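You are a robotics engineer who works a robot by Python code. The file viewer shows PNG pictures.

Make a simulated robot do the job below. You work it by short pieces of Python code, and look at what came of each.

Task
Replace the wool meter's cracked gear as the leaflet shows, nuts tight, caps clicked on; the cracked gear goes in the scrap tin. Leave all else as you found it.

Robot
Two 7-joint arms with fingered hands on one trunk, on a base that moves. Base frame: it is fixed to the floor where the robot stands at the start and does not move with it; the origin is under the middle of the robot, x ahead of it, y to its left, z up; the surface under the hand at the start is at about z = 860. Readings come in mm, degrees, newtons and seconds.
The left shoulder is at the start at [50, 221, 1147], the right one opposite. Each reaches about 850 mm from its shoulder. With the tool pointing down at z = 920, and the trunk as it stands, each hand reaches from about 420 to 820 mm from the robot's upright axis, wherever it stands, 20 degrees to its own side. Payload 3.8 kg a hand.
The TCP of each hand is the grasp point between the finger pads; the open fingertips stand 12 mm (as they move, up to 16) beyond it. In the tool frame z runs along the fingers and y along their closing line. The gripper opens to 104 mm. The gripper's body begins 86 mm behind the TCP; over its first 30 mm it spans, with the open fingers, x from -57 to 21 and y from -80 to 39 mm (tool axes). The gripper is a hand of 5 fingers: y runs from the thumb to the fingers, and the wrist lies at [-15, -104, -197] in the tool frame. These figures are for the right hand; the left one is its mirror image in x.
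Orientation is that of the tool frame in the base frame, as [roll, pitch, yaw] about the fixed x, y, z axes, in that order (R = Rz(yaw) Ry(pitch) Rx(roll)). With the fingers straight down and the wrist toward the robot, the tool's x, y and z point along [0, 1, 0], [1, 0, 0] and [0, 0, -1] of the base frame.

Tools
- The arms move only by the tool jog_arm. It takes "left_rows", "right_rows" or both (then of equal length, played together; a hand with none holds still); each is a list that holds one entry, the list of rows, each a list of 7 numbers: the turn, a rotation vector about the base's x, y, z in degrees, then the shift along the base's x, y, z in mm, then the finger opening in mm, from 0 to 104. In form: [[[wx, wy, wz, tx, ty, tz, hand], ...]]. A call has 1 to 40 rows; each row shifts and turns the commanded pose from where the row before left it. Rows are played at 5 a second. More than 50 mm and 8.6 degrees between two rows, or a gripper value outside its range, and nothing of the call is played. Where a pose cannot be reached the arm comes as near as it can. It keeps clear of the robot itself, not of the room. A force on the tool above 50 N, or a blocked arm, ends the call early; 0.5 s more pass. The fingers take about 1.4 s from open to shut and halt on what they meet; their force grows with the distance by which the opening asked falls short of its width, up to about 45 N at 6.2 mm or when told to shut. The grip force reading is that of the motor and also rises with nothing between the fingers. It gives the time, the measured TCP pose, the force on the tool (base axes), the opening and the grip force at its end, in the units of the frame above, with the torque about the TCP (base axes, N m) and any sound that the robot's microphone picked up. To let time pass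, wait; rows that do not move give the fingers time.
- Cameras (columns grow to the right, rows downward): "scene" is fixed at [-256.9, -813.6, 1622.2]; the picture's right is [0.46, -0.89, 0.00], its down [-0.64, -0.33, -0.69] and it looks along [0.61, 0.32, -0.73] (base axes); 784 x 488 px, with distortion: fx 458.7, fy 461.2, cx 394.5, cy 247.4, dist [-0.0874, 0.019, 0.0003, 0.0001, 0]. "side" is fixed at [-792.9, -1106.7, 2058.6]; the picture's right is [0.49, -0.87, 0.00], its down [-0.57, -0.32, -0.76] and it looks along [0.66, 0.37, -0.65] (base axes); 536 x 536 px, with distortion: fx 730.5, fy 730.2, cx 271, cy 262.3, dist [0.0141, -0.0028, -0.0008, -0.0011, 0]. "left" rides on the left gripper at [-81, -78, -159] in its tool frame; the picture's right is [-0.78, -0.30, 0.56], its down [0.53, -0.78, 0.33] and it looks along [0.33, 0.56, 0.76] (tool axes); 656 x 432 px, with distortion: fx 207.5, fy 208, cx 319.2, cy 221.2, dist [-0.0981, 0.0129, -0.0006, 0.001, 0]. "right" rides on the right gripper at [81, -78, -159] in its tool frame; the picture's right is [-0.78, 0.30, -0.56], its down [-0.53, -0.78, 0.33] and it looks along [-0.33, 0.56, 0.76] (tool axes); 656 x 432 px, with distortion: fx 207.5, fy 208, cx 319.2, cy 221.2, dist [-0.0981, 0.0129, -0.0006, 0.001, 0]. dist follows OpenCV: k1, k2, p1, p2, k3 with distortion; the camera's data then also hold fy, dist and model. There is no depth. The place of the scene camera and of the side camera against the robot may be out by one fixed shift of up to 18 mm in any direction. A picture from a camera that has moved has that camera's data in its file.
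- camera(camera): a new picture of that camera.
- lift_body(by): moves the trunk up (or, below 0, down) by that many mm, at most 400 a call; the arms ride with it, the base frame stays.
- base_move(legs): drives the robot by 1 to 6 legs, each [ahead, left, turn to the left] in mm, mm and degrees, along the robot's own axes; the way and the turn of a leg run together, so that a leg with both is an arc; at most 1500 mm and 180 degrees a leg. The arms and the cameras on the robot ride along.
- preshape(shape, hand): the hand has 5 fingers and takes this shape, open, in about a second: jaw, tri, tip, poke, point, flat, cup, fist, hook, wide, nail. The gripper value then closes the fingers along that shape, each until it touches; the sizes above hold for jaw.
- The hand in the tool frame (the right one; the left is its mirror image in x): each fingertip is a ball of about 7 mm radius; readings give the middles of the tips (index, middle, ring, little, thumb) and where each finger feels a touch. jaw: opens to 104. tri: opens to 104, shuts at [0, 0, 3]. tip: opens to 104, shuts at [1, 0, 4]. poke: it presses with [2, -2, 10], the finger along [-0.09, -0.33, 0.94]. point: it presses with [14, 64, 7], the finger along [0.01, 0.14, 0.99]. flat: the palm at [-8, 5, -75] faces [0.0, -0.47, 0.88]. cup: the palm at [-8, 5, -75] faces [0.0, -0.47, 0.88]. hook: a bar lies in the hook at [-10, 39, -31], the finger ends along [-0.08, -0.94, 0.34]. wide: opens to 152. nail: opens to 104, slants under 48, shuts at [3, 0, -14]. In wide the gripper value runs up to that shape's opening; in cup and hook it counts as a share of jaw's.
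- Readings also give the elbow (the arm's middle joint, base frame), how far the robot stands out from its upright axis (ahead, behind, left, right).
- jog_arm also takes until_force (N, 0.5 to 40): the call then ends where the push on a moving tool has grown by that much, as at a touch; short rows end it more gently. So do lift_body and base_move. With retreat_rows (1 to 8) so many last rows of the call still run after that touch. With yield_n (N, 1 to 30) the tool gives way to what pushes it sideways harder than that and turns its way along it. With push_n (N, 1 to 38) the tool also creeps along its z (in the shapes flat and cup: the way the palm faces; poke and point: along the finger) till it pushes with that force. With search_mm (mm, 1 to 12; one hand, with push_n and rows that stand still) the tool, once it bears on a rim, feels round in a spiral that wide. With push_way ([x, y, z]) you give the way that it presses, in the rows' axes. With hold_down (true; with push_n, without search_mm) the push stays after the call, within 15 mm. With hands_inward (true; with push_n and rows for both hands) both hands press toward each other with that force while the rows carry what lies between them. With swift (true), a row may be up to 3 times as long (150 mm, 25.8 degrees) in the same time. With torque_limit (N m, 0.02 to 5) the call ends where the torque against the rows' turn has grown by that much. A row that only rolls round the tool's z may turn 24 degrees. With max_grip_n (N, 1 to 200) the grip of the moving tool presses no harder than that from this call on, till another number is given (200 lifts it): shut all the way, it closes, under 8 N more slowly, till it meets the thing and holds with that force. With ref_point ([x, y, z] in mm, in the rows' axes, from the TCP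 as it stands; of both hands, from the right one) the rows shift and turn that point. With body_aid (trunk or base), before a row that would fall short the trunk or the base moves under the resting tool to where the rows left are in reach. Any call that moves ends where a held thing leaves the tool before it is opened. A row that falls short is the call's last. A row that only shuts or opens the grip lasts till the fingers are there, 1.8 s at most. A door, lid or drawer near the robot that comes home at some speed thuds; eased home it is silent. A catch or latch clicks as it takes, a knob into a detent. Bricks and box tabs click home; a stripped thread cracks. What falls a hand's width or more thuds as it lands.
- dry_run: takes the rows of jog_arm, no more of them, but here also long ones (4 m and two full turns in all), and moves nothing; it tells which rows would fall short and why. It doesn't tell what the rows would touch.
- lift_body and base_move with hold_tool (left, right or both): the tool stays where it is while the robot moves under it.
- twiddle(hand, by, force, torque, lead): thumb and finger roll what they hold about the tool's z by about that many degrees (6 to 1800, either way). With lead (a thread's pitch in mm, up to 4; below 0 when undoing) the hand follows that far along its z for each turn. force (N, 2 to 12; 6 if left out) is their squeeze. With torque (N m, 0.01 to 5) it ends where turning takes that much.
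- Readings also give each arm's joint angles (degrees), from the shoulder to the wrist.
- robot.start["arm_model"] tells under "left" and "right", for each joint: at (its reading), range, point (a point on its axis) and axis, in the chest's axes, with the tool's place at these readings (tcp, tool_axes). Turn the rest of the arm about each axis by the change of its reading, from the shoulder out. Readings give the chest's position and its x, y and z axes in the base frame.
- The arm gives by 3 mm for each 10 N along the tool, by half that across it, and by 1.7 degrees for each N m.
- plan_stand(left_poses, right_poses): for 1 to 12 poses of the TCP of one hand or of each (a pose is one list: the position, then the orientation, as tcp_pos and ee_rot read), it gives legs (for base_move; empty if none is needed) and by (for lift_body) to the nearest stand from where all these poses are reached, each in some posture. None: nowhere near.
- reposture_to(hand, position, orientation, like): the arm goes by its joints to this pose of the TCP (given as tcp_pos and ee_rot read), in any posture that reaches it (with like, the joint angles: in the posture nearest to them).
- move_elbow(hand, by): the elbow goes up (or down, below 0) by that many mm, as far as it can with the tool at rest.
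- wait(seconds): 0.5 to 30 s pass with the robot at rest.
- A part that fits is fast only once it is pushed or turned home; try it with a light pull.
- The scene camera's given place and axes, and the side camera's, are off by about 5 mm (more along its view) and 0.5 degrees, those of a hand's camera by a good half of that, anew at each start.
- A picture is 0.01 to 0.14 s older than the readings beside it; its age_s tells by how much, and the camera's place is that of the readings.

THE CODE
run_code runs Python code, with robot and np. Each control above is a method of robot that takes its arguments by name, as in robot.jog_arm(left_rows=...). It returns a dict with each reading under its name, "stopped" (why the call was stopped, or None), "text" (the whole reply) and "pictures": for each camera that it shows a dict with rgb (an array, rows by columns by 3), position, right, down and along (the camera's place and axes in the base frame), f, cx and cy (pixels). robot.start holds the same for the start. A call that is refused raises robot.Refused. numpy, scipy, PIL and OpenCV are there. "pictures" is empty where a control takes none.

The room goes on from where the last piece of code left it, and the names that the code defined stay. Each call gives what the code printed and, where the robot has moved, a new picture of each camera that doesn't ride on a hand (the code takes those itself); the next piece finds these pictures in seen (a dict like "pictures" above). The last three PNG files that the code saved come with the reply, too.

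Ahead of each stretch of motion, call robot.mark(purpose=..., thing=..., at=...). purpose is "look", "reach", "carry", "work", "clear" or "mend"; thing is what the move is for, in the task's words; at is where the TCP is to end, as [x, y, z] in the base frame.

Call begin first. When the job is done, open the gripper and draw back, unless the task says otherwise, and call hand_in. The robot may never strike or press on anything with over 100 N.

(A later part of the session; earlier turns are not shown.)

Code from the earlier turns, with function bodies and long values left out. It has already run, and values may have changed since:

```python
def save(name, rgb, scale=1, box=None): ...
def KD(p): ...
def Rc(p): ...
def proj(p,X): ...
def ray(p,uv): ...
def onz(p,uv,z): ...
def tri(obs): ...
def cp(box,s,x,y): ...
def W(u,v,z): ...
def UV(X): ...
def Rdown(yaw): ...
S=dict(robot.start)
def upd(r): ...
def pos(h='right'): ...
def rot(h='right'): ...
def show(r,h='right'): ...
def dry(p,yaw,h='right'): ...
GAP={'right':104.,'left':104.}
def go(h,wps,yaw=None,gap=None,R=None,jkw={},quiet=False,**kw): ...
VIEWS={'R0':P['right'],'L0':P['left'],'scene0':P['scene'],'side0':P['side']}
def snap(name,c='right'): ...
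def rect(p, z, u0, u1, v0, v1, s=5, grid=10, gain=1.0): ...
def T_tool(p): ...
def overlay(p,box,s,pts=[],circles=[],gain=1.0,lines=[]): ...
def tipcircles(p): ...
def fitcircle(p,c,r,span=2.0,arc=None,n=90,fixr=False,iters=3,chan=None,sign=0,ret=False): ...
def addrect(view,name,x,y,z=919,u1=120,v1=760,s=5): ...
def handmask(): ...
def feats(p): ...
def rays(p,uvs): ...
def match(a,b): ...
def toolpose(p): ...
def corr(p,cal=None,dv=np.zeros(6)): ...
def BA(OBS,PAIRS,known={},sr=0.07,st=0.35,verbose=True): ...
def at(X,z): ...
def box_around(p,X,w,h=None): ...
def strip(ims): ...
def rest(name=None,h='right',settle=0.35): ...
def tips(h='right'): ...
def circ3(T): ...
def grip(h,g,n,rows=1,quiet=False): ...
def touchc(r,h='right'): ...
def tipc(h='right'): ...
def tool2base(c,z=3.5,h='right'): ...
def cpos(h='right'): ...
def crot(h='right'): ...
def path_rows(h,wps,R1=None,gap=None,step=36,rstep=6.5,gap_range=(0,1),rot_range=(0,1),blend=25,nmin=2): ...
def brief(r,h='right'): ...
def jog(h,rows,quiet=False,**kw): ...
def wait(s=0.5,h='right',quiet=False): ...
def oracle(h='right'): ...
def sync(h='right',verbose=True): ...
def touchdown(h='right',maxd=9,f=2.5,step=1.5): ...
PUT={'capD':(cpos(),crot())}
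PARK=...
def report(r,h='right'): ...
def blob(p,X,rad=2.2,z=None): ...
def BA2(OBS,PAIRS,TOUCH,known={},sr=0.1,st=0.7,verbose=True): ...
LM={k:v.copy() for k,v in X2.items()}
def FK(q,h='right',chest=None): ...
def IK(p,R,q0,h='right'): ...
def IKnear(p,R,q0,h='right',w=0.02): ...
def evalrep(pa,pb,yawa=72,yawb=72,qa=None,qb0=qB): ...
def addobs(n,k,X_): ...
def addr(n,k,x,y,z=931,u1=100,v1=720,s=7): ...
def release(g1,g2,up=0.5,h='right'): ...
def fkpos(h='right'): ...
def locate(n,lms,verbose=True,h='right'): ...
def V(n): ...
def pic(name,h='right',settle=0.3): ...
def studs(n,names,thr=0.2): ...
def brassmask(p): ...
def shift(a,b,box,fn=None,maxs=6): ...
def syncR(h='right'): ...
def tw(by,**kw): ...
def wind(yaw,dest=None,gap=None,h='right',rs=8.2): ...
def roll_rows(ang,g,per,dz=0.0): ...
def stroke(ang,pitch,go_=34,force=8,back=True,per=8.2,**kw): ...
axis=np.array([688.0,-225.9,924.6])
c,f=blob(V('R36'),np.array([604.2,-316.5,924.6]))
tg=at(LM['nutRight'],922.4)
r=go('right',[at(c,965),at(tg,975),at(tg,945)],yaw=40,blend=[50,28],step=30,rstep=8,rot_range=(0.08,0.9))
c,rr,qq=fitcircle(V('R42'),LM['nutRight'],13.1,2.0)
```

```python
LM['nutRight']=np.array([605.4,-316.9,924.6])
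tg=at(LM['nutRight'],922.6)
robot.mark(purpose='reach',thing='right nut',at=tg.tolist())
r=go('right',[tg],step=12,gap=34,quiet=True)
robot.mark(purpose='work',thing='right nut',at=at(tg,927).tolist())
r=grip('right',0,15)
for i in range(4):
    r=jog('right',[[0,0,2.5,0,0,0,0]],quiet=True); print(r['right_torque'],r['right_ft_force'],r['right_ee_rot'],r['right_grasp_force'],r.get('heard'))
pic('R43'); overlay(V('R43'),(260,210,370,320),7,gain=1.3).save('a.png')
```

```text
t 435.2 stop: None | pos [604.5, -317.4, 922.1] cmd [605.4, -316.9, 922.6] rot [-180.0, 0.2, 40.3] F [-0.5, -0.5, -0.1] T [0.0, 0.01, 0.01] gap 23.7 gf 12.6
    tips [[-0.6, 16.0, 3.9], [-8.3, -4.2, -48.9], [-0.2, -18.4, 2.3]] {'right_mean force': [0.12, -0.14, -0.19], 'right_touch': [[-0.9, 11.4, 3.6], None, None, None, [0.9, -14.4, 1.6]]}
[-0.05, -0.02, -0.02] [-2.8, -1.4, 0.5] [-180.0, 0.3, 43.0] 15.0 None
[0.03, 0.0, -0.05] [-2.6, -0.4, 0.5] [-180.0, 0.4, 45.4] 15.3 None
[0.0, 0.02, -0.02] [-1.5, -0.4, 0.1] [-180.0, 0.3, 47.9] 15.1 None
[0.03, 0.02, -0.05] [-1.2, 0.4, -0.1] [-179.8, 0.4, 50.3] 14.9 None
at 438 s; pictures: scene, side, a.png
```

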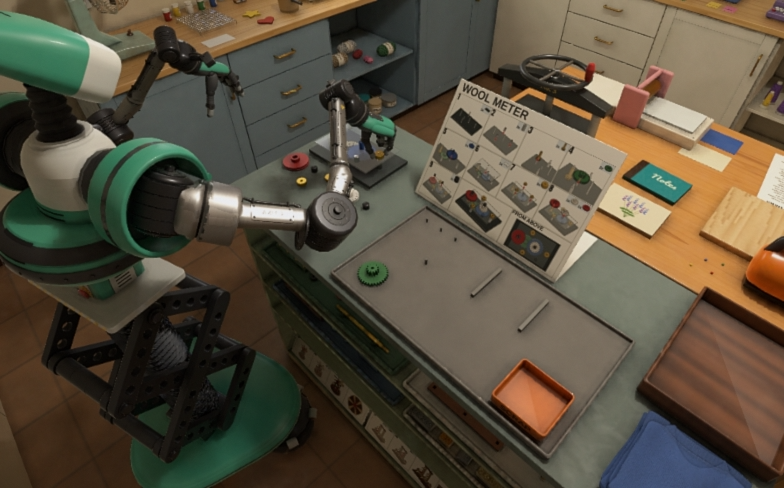

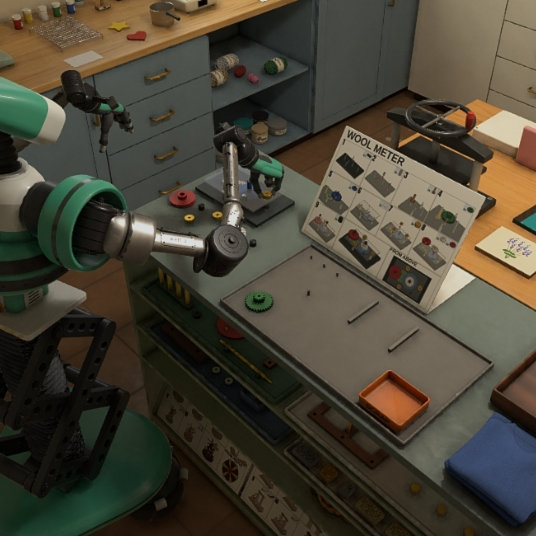

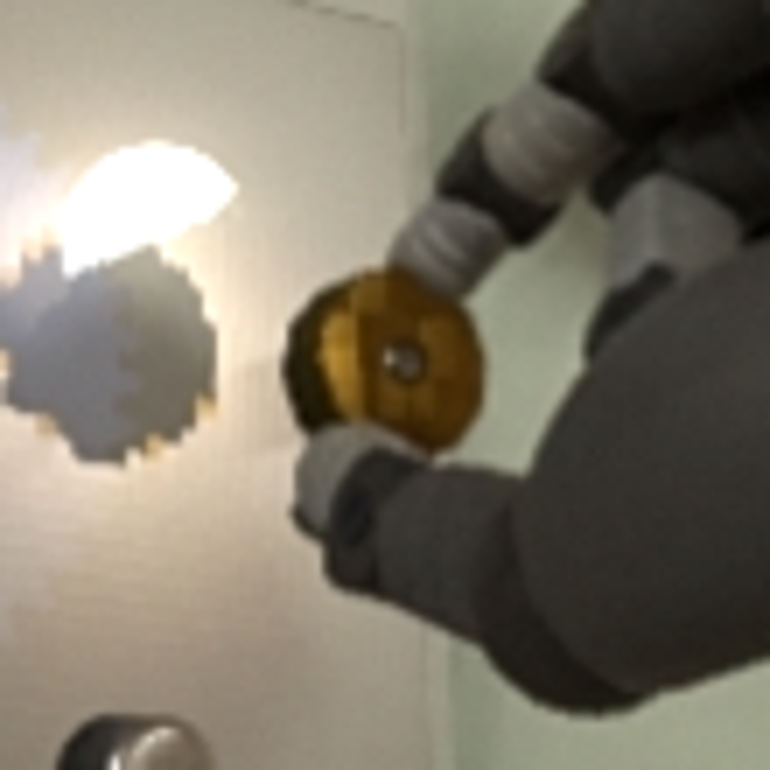

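```python
robot.mark(purpose='work',thing='right nut',at=at(LM['nutRight'],935).tolist())
r=jog('right',roll_rows(120,0,8.2,dz=0.3),max_grip_n=8)
r=jog('right',[[0,0,0,0,0,0,34]]+roll_rows(-130,34,16),quiet=True); sync()
for i in range(11):
    r=stroke(130 if i<10 else 140,0.9,back=i<10)
    if r['stopped']: break
    if i in(3,7): sync()
if not r['stopped']:
    sync()
    r=jog('right',[[0,0,0,0,0,2,0]]*4,until_force=3.0); sync()
pic('R44'); pic('L44','left')
strip([overlay(V('R44'),(260,210,370,320),7,gain=1.3),overlay(VIEWS['L44'],(546,0,656,110),7,gain=1.3)]).save('a.png')
print('meter shift',shift(VIEWS['L36'],VIEWS['L44'],(415,100,480,175)))
```

```text
t 441.5 stop: None | pos [606.2, -317.0, 922.4] cmd [605.4, -316.9, 922.9] rot [179.6, 0.1, 170.5] F [0.8, 0.8, 0.2] T [0.01, -0.01, -0.03] gap 22.5 gf 8.0
    tips [[-0.1, 17.1, 4.2], [-8.6, -2.7, -58.7], [-0.2, -17.7, 2.1]] {'right_touch': [[-0.4, 12.4, 3.5], None, None, None, [1.5, -12.3, 1.9]]}
sync [ 0.37 -0.24 -0.26] -> [ 605.77 -317.14  922.64]
  turn: stop None F [-3.0, 1.7, -0.1] Tz -0.02 gf 8.1 touch [[-0.1, 11.7, 3.9], [-0.1, -13.6, 3.8]] yaw 170.4 
  turn: stop None F [-3.9, 3.3, -0.8] Tz 0.01 gf 8.0 touch [[1.6, 12.2, 4.0], [0.0, -13.3, 3.2]] yaw 170.4 
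  turn: stop None F [0.3, 1.0, 2.8] Tz -0.02 gf 8.3 touch [[1.3, 13.5, 3.8], [-0.6, -13.4, 3.9]] yaw 170.5 
  turn: stop None F [0.2, 2.9, -1.1] Tz -0.02 gf 8.4 touch [[2.6, 13.0, 4.0], [-1.3, -13.1, 2.8]] yaw 170.5 
sync [ 0.52 -0.32 -1.44] -> [ 606.29 -317.47  922.5 ]
  turn: stop None F [-1.4, 1.2, 0.3] Tz -0.07 gf 4.1 touch [[0.2, 12.5, 3.5], [-0.7, -13.5, 2.9]] yaw 170.4 
  turn: stop None F [-2.3, 2.2, 0.2] Tz 0.0 gf 7.7 touch [[0.8, 13.4, 3.9], [-1.2, -14.3, 2.5]] yaw 170.4 
  turn: stop None F [0.1, 0.2, -0.1] Tz -0.06 gf 3.6 touch [[0.9, 12.5, 2.9], [-1.0, -12.1, 2.0]] yaw 170.1 
  turn: stop None F [0.8, 1.4, 0.0] Tz -0.03 gf 7.6 touch [[1.0, 12.8, 4.4], [-1.1, -12.8, 3.0]] yaw 170.3 
sync [-0.23  0.05 -1.34] -> [ 606.06 -317.41  922.46]
  turn: stop None F [-0.4, 1.6, -0.5] Tz 0.0 gf 8.1 touch [[0.9, 12.4, 4.6], [0.1, -12.7, 3.1]] yaw 170.0 
  turn: stop None F [-1.0, 1.0, 0.4] Tz -0.04 gf 7.9 touch [[0.4, 13.6, 3.5], [0.9, -12.9, 1.4]] yaw 169.9 
  turn: stop None F [-2.4, 1.9, 0.1] Tz -0.03 gf 8.2 touch [[0.0, 12.2, 4.5], [0.3, -13.5, 3.4]] yaw -179.5 
sync [-0.62  0.24 -0.92] -> [ 605.44 -317.17  922.54]
t 533.5 stop: None | pos [605.4, -316.7, 931.6] cmd [605.4, -317.2, 930.5] rot [-179.9, 0.3, -179.6] F [-0.9, 0.1, -0.9] T [0.05, -0.03, -0.01] gap 19.5 gf 8.3
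    tips [[0.2, 16.9, 4.4], [-8.2, -2.8, -59.3], [-0.6, -18.2, 4.1]] {'right_touch': [[0.8, 12.2, 3.5], None, None, None, [-0.8, -13.8, 2.5]]}
sync [0.32 0.02 0.32] -> [ 605.76 -317.15  930.86]
meter shift (array([0.02, 0.21]), np.float64(0.5282694529458731))
at 534 s; pictures: scene, side, a.png
```

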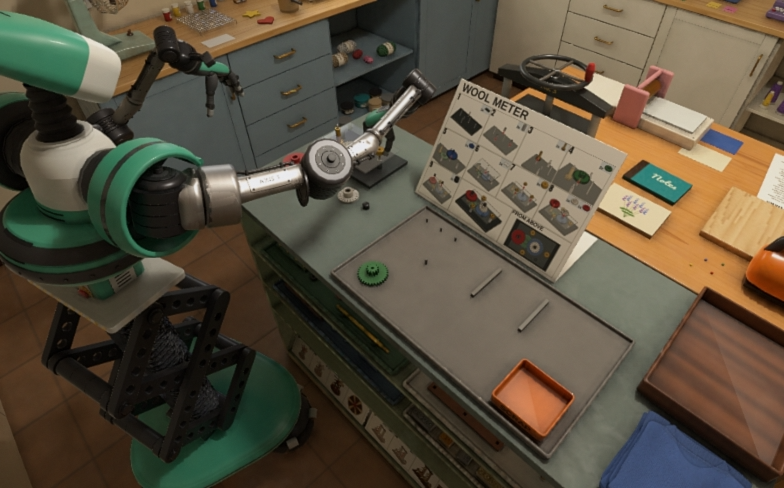

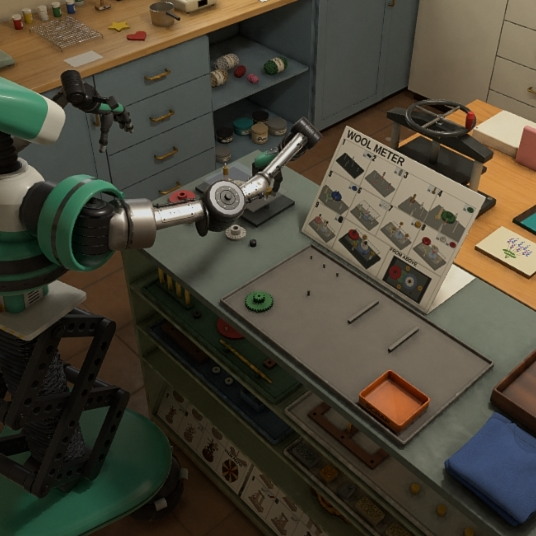

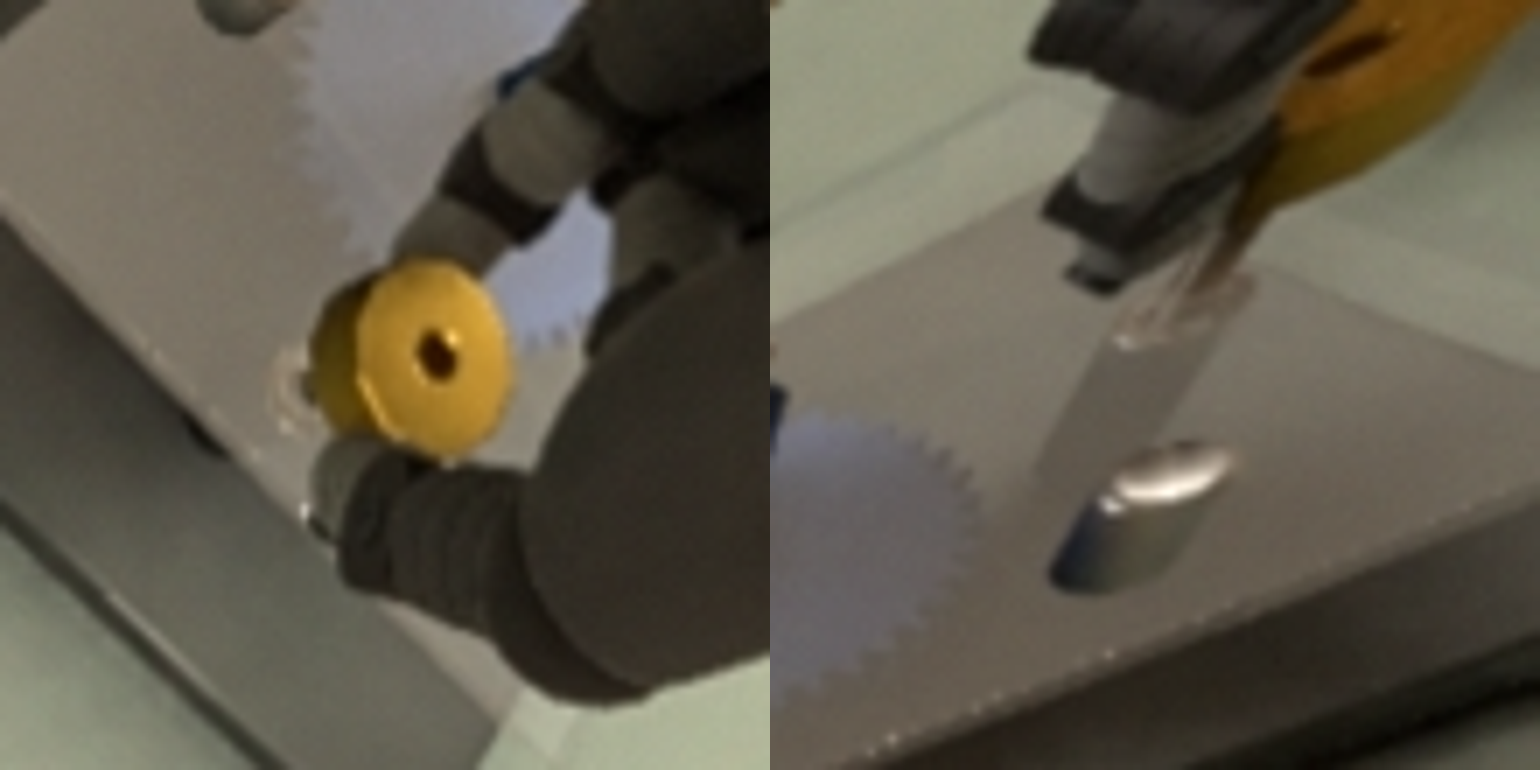

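```python
tg=at(PARK['nutRight'],879)
robot.mark(purpose='carry',thing='right nut',at=at(tg,872).tolist())
r=jog('right',[[0,0,0,0,0,3,0],[0,0,0,0,0,6,0],[0,0,0,0,0,8,0]],quiet=True)
c=cpos()
if not r['stopped']:
    r=go('right',[at(c,975),at(tg,960),tg],yaw=105,blend=[25,50],step=28,rstep=8,rot_range=(0.05,0.9))
if not r['stopped']:
    r=touchdown(maxd=12,f=2.0); PUT['nutRight']=(cpos(),crot())
pic('R45'); overlay(V('R45'),(260,210,370,320),7,gain=1.3).save('a.png')
```

```text
t 538.1 stop: None | pos [437.2, -230.6, 876.9] cmd [437.8, -231.6, 879.0] rot [-179.8, 0.2, 105.3] F [0.5, 0.0, 0.3] T [0.03, 0.01, -0.02] gap 19.8 gf 8.0
    tips [[-0.4, 15.4, 4.1], [-8.2, -2.8, -59.3], [-0.1, -17.9, 2.6]] {'right_touch': [[0.7, 12.1, 3.3], None, None, None, [-0.7, -13.0, 2.7]]}
t 539.9 stop: stopped in row 7 (right hand): the force on the tool changed by as much as was asked; the commanded pose now lies on the row's line, as far along as the tool got | pos [438.6, -231.8, 872.0] cmd [437.8, -231.6, 867.0] rot [-179.9, 0.2, 105.3] F [-0.2, -0.5, 1.5] T [-0.01, -0.01, 0.01] gap 20.3 gf 7.9
    tips [[-0.4, 15.4, 4.1], [-8.2, -2.8, -59.3], [1.5, -19.5, 2.6]] {'right_touch': [[0.4, 12.1, 4.6], None, None, None, [0.7, -13.0, 3.7]], 'stopped in row 7 (right hand)': "the force on the tool changed by as much as was asked; the commanded pose now lies on the row's line, as far along as the tool got"}
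sync [0.49 0.01 5.6 ] -> [ 438.34 -231.63  872.6 ]
at 540 s; pictures: scene, side, a.png
```

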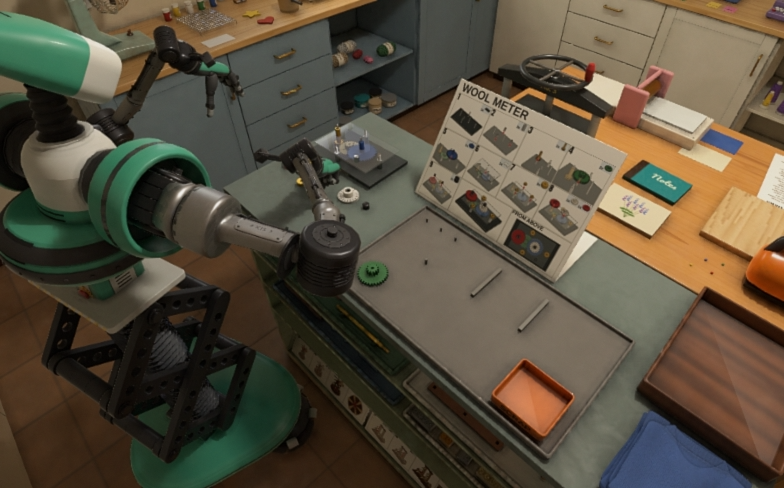

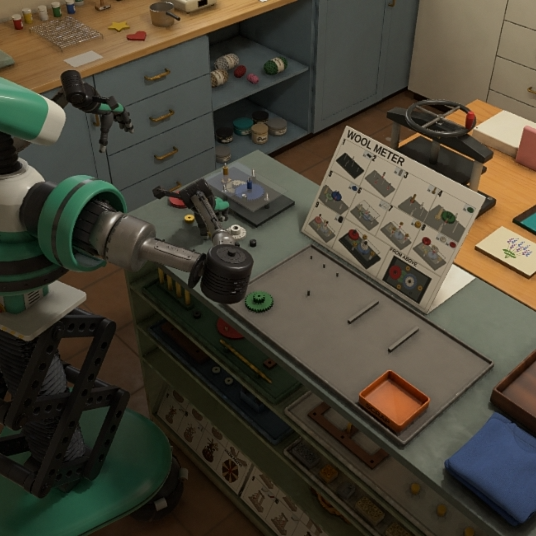

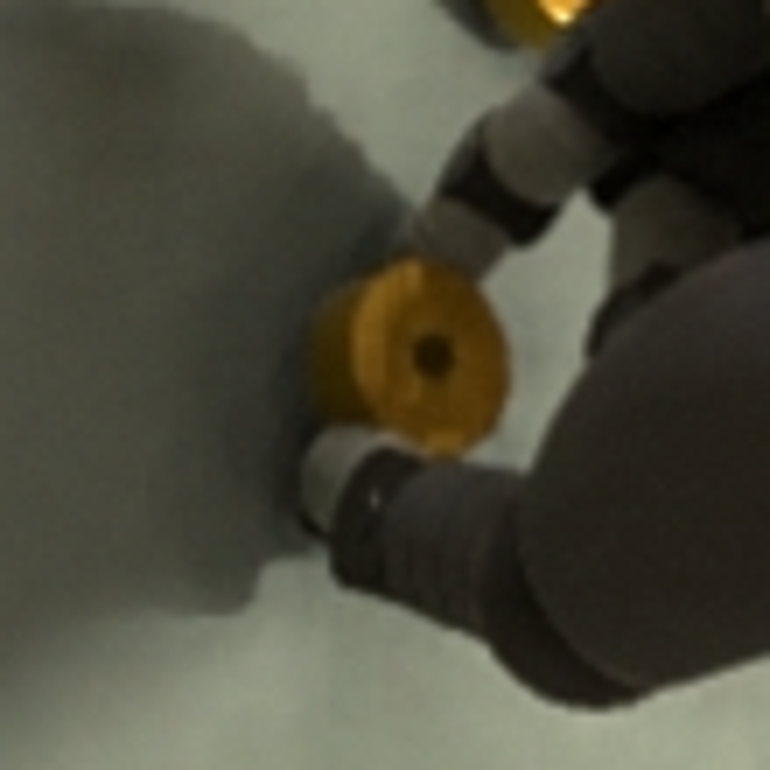

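```python
locate('R15',[],verbose=False) if 'cmd' in VIEWS['R15'] else None
rect(V('R15'),908,-150,110,590,750,5,gain=1.3).save('a.png')
rect(V('R27'),908,-150,110,590,750,5,gain=1.3).save('b.png')
rect(V('R42'),908,-150,110,590,750,5,gain=1.3).save('c.png')
ql=np.array(S['left_joint angles'])
for p in [[628,-232,900],[628,-232,960],[560,-60,1000],[520,60,1000]]:
  for yaw in [74.2]:
    for q0_ in [ql,np.array([90,10,-60,70,30,-100,50.])]:
        q,m,e=IK(np.array(p,float),Rdown(yaw),q0_,'left'); print(p,q.round(0),round(m,1),round(e,1),FK(q,'left')[2][3].round(0))
w=(Rdown(74.2)*crot('left').inv()).as_rotvec(degrees=True)
d=np.array([628,-232,960])-cpos('left')
print(robot.dry_run(left_rows=[[list(map(float,np.r_[w/10,d/10,104]))]*10+[[0,0,0,0,0,-60,104]]])['text'])
```

```text
[628, -232, 900] [ 91. -34. -89.  12.  61. -53.  39.] -10.9 26.3 [ 274.   34. 1123.]
[628, -232, 900] [ 91. -34. -89.  12.  62. -53.  39.] -10.9 26.3 [ 274.   34. 1123.]
[628, -232, 960] [ 99. -34. -89.  12.  69. -58.  36.] -11.0 21.2 [ 276.   34. 1152.]
[628, -232, 960] [ 99. -34. -90.  12.  69. -58.  36.] -11.0 21.2 [ 276.   34. 1152.]
[560, -60, 1000] [109.  18. -95.  90.  68. -69.  62.] 41.1 0.0 [ 332.  285. 1203.]
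[560, -60, 1000] [109.  18. -95.  90.  68. -69.  62.] 41.1 0.0 [ 332.  285. 1203.]
[520, 60, 1000] [110.  43. -96. 112.  68. -68.  60.] 31.5 0.0 [ 279.  399. 1197.]
[520, 60, 1000] [110.  43. -96. 112.  68. -68.  60.] 31.5 0.0 [ 279.  399. 1197.]
left hand would fall short: row 10, 11 (row 10: joint 2 at its end (1 is at the shoulder); short by 22.0 mm and 1.0 degrees; the last pose is in reach with the trunk moved by -100.0 mm; with body_aid the robot looks for a place from which the rows are in reach)
left fingertips at the last pose, as now bent (base frame): [[683.0, -253.0, 897.0], [688.0, -237.0, 896.0], [694.0, -220.0, 900.0], [695.0, -205.0, 919.0], [572.0, -215.0, 898.0]]
at 540 s; pictures: scene, side, a.png, b.png, c.png
```

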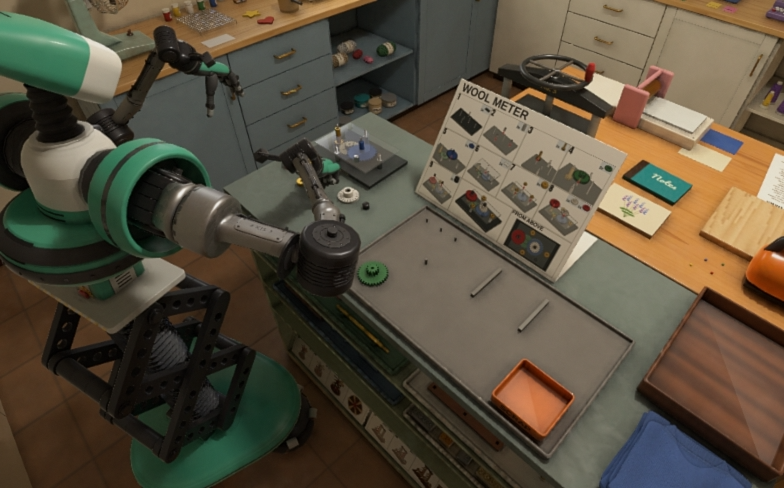

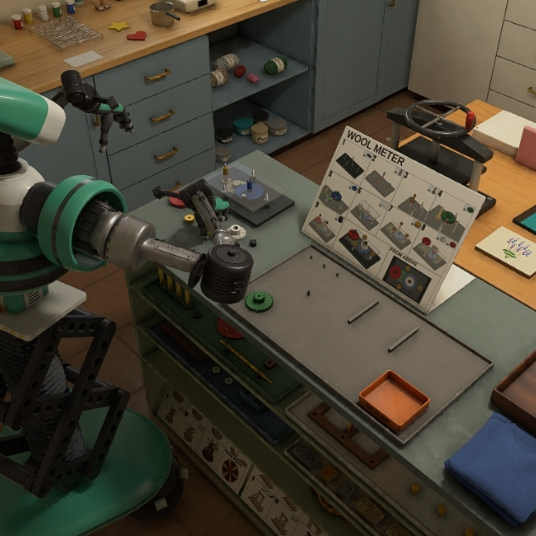

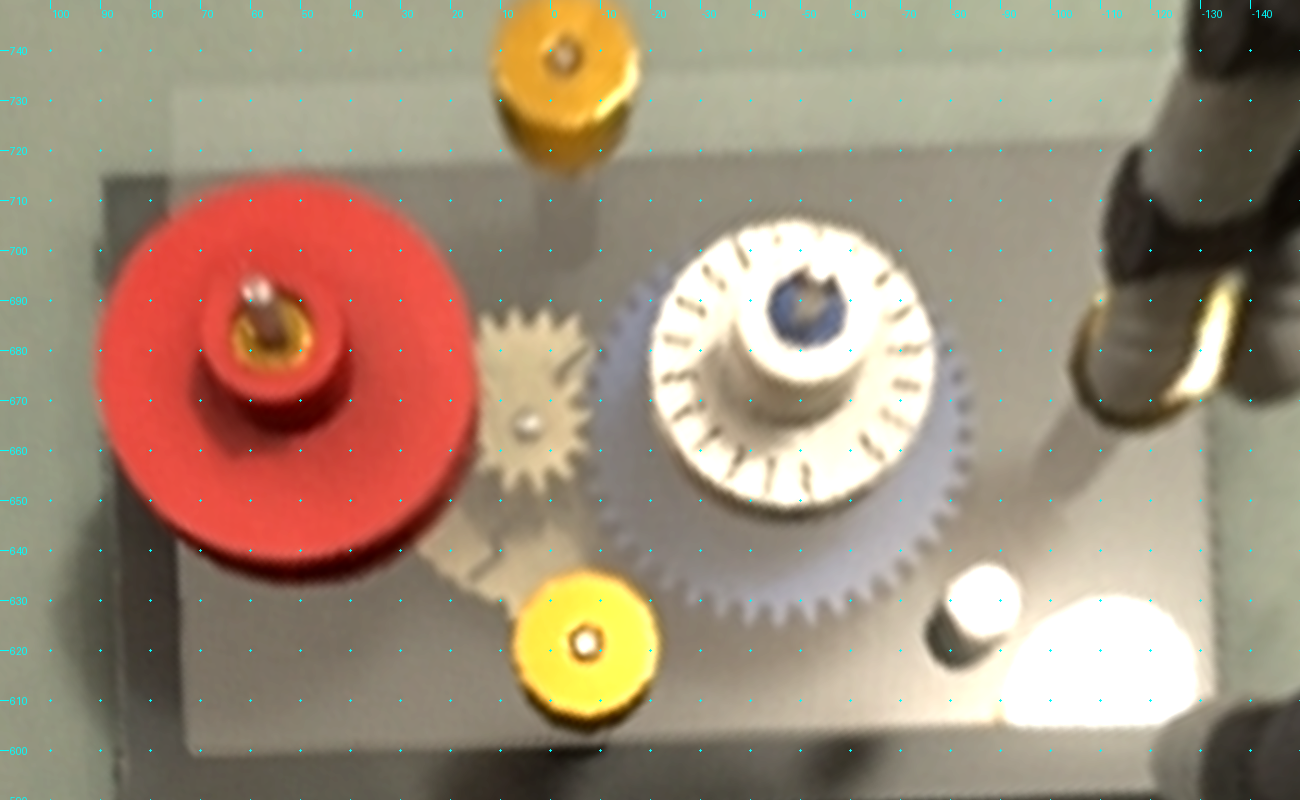

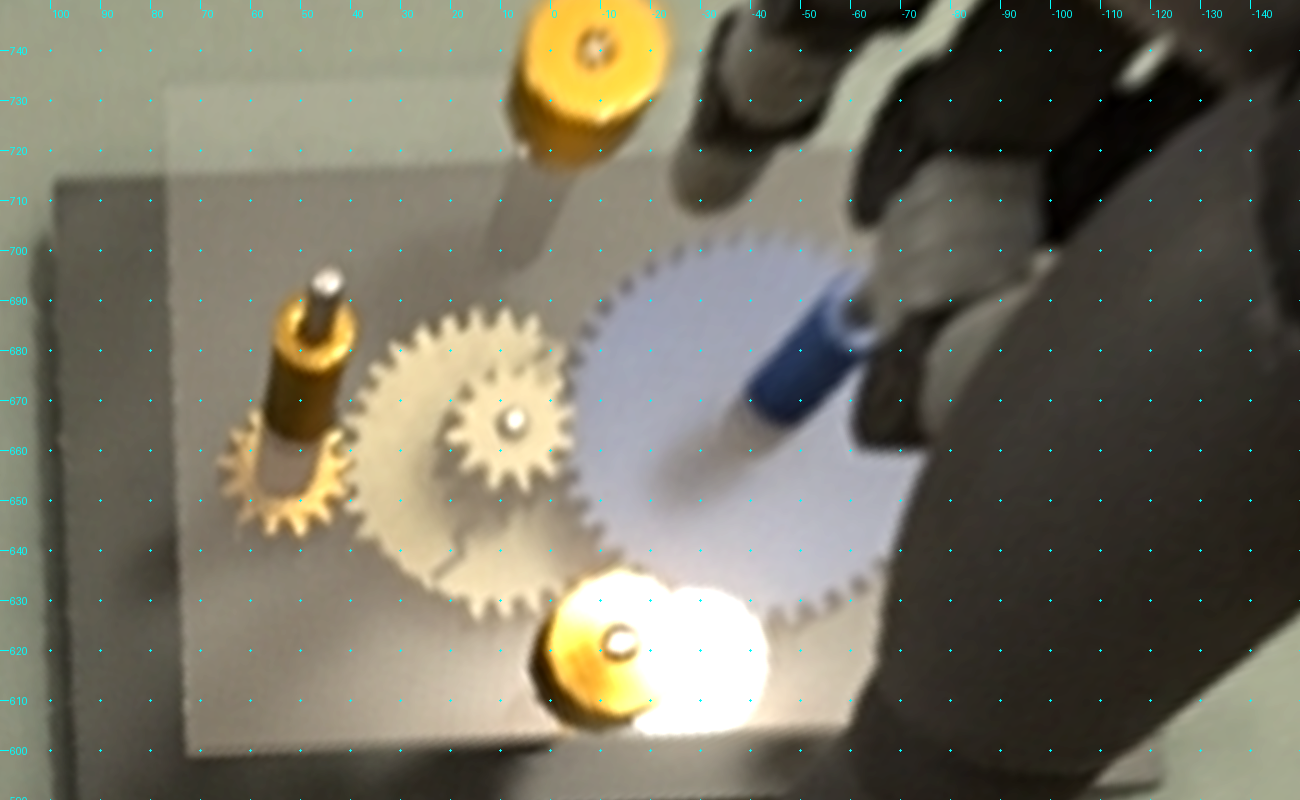

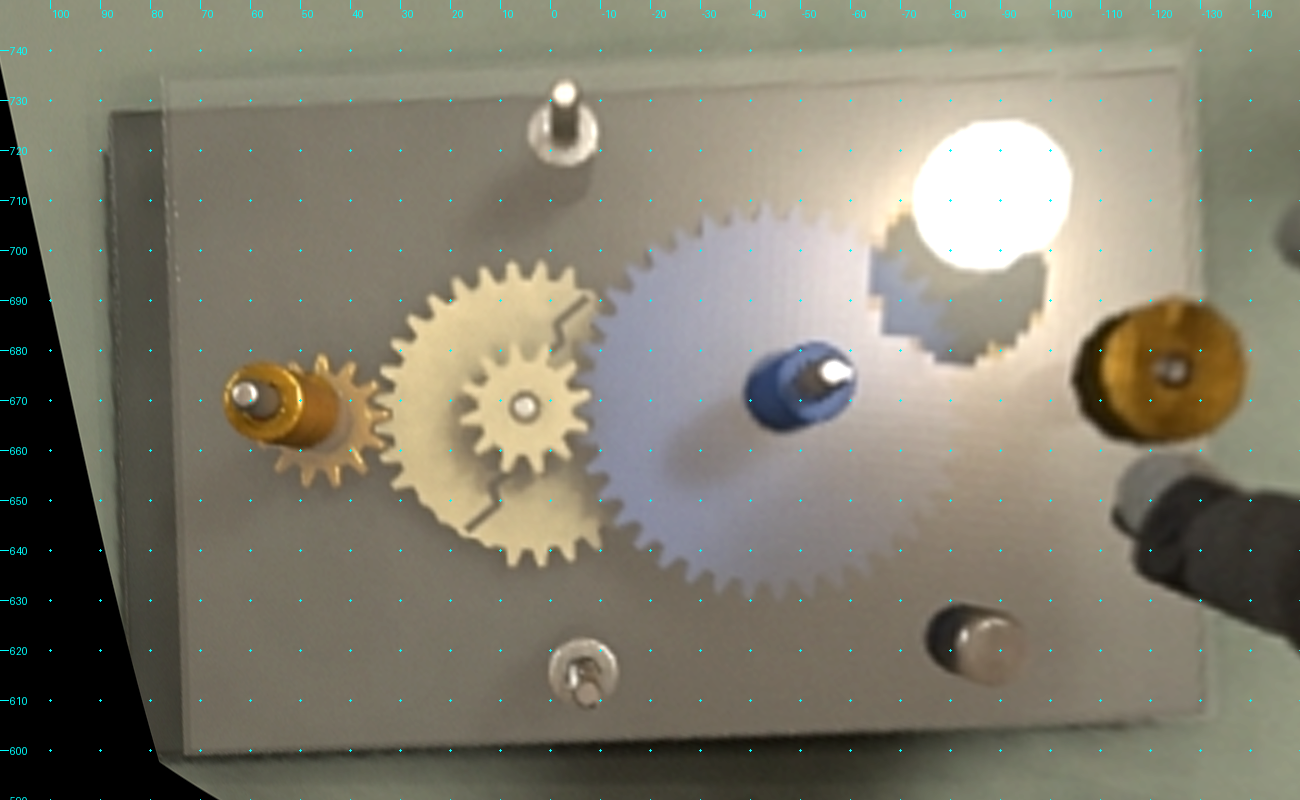

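```python
robot.mark(purpose='clear',thing='right nut',at=at(cpos(),905).tolist())
release(28,38,up=0.8)
PC=W(-27.7,670.3,0); YP=74.1
robot.mark(purpose='reach',thing='clear plate',at=at(PC,897).tolist())
c=cpos()
r=go('right',[at(c,965),at(PC,970)],yaw=YP,blend=55,step=32,rstep=8,gap=100,gap_range=(0.25,1))
r=upd(robot.preshape(shape='wide',hand='right')); brief(r); print(r['right_fingertips']); GAP['right']=152
pic('R46'); pic('L46','left')
save('a.png',VIEWS['R46']['rgb'],2); save('b.png',VIEWS['L46']['rgb'],4,(400,0,656,260))
```

```text
t 544.8 stop: None | pos [629.4, -234.0, 970.1] cmd [628.9, -233.5, 970.0] rot [180.0, 0.3, 74.4] F [0.0, -0.1, 0.4] T [0.01, 0.01, -0.01] gap 97.4 gf 0.1
    tips [[0.2, 57.8, 3.3], [-9.6, -3.2, -47.6], [0.3, -57.7, 1.4]] {}
t 545.7 stop: None | pos [629.5, -234.1, 969.9] cmd [628.9, -233.5, 970.0] rot [180.0, 0.3, 74.4] F [-0.2, -0.4, -0.7] T [0.0, -0.02, 0.04] gap 150.5 gf 0.1
    tips [[5.8, 82.7, -15.3], [-10.9, 78.1, -10.9], [-0.7, -84.1, -15.0]] {}
[[5.8, 82.7, -15.3], [-10.9, 78.1, -10.9], [-30.2, 76.6, -13.4], [-46.8, 69.6, -28.0], [-0.7, -84.1, -15.0]]
at 546 s; pictures: scene, side, a.png, b.png
```

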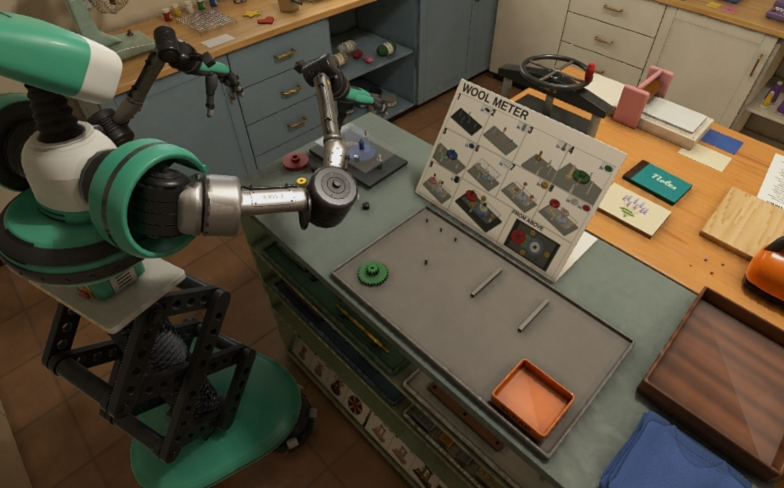

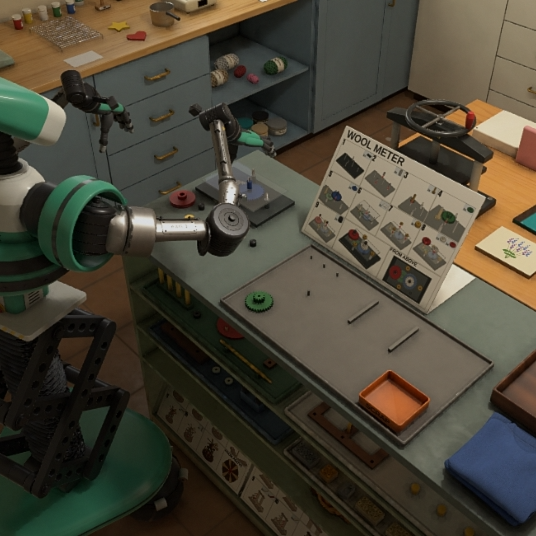

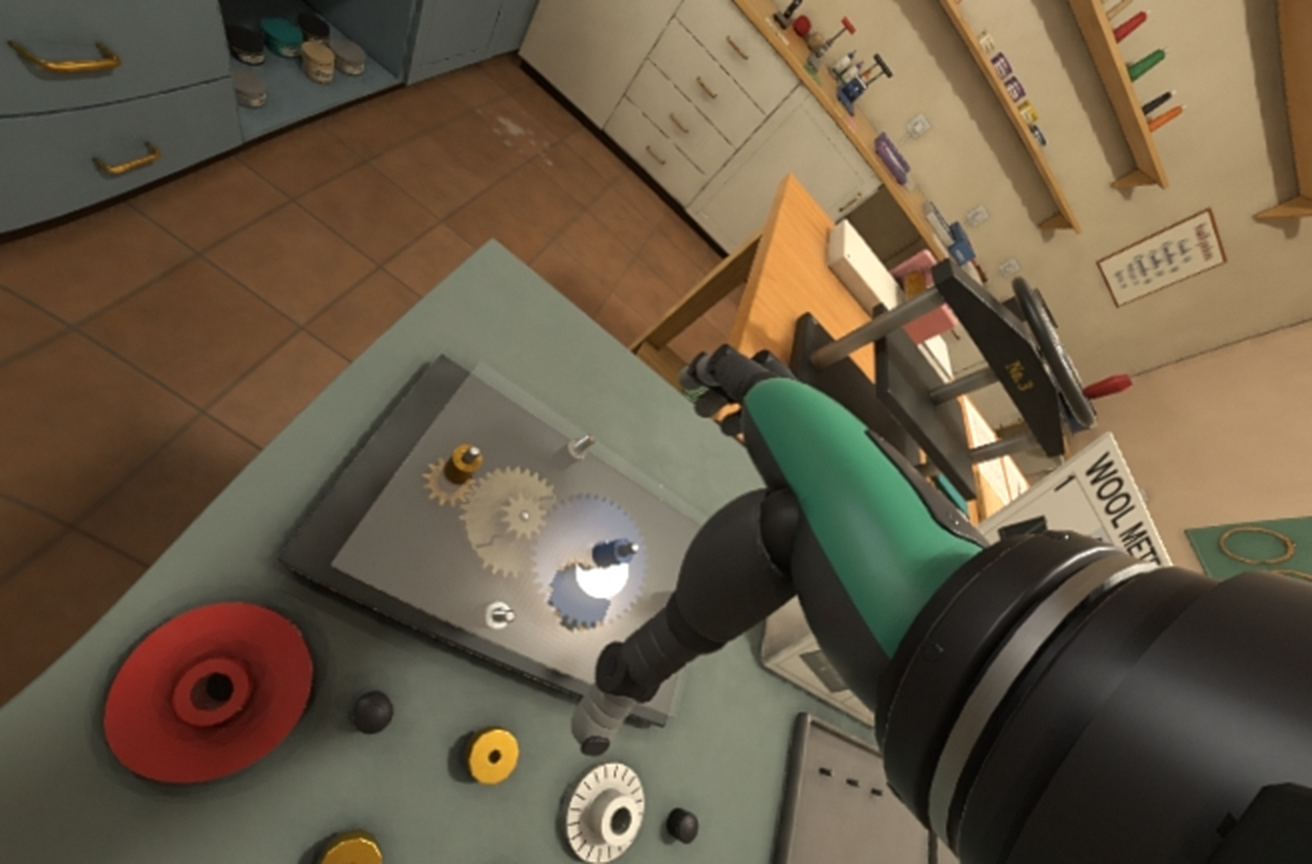

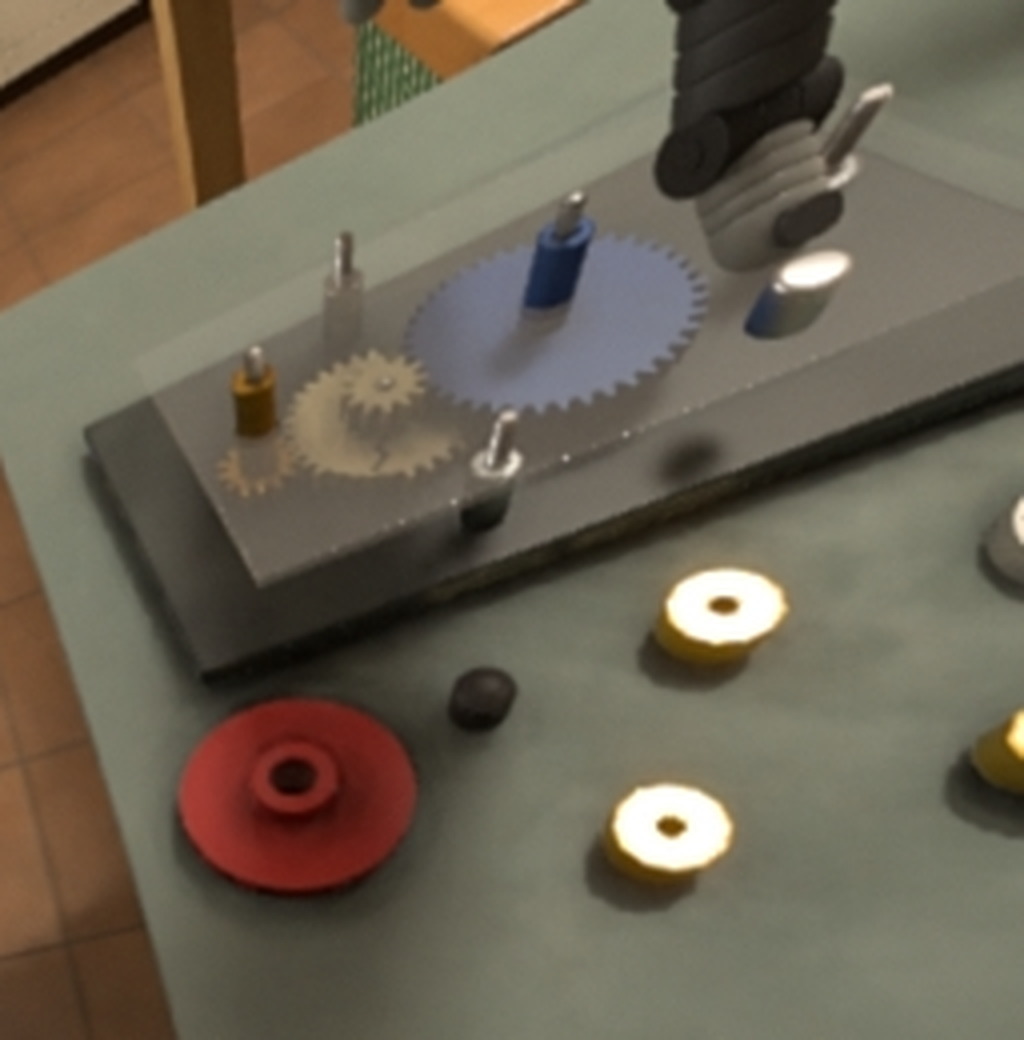

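```python
r=wait(0.5); print(r['right_fingertips'])
robot.mark(purpose='reach',thing='clear plate',at=at(PC,897).tolist())
r=go('right',[at(PC,925)],step=18,gap=146); 
r=wait(0.5); print(r['right_fingertips'])
pic('R47'); pic('L47','left'); pic('S47','scene'); pic('D47','side')
save('a.png',VIEWS['R47']['rgb'],4,(200,140,460,420)); save('b.png',VIEWS['L47']['rgb'],5,(420,0,656,200)); 
strip([overlay(VIEWS['S47'],(310,80,420,190),7,gain=1.5),overlay(VIEWS['D47'],(195,120,305,230),7,gain=1.5)]).save('c.png')
```

```text
t 546.2 stop: None | pos [629.4, -234.0, 970.0] cmd [628.9, -233.5, 970.0] rot [179.9, 0.3, 74.4] F [-0.4, 0.2, -0.1] T [0.0, 0.04, -0.03] gap 152.0 gf 0.0
    tips [[5.8, 82.7, -15.3], [-11.4, 83.6, -12.8], [0.2, -82.9, -14.8]] {'right_mean force': [-0.22, -0.16, 0.58]}
[[5.8, 82.7, -15.3], [-11.4, 83.6, -12.8], [-27.6, 82.7, -17.1], [-45.1, 77.2, -37.2], [0.2, -82.9, -14.8]]
t 547.5 stop: None | pos [629.2, -233.5, 924.9] cmd [628.9, -233.5, 925.0] rot [180.0, 0.3, 74.4] F [0.0, 0.3, -1.1] T [0.01, 0.01, -0.01] gap 147.6 gf 0.1
    tips [[6.6, 80.0, -13.6], [-11.2, 80.2, -10.4], [-0.6, -81.0, -11.8]] {}
t 548.0 stop: None | pos [629.1, -233.4, 925.0] cmd [628.9, -233.5, 925.0] rot [180.0, 0.3, 74.4] F [0.7, -1.1, 0.0] T [0.01, 0.02, 0.02] gap 146.1 gf 0.1
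    tips [[5.7, 79.8, -11.7], [-11.2, 80.2, -10.4], [-0.6, -81.0, -11.8]] {'right_mean force': [-0.1, -0.13, 0.11]}
[[5.7, 79.8, -11.7], [-11.2, 80.2, -10.4], [-27.6, 80.7, -13.5], [-45.1, 75.9, -35.6], [-0.6, -81.0, -11.8]]
at 548 s; pictures: scene, side, a.png, b.png, c.png
```

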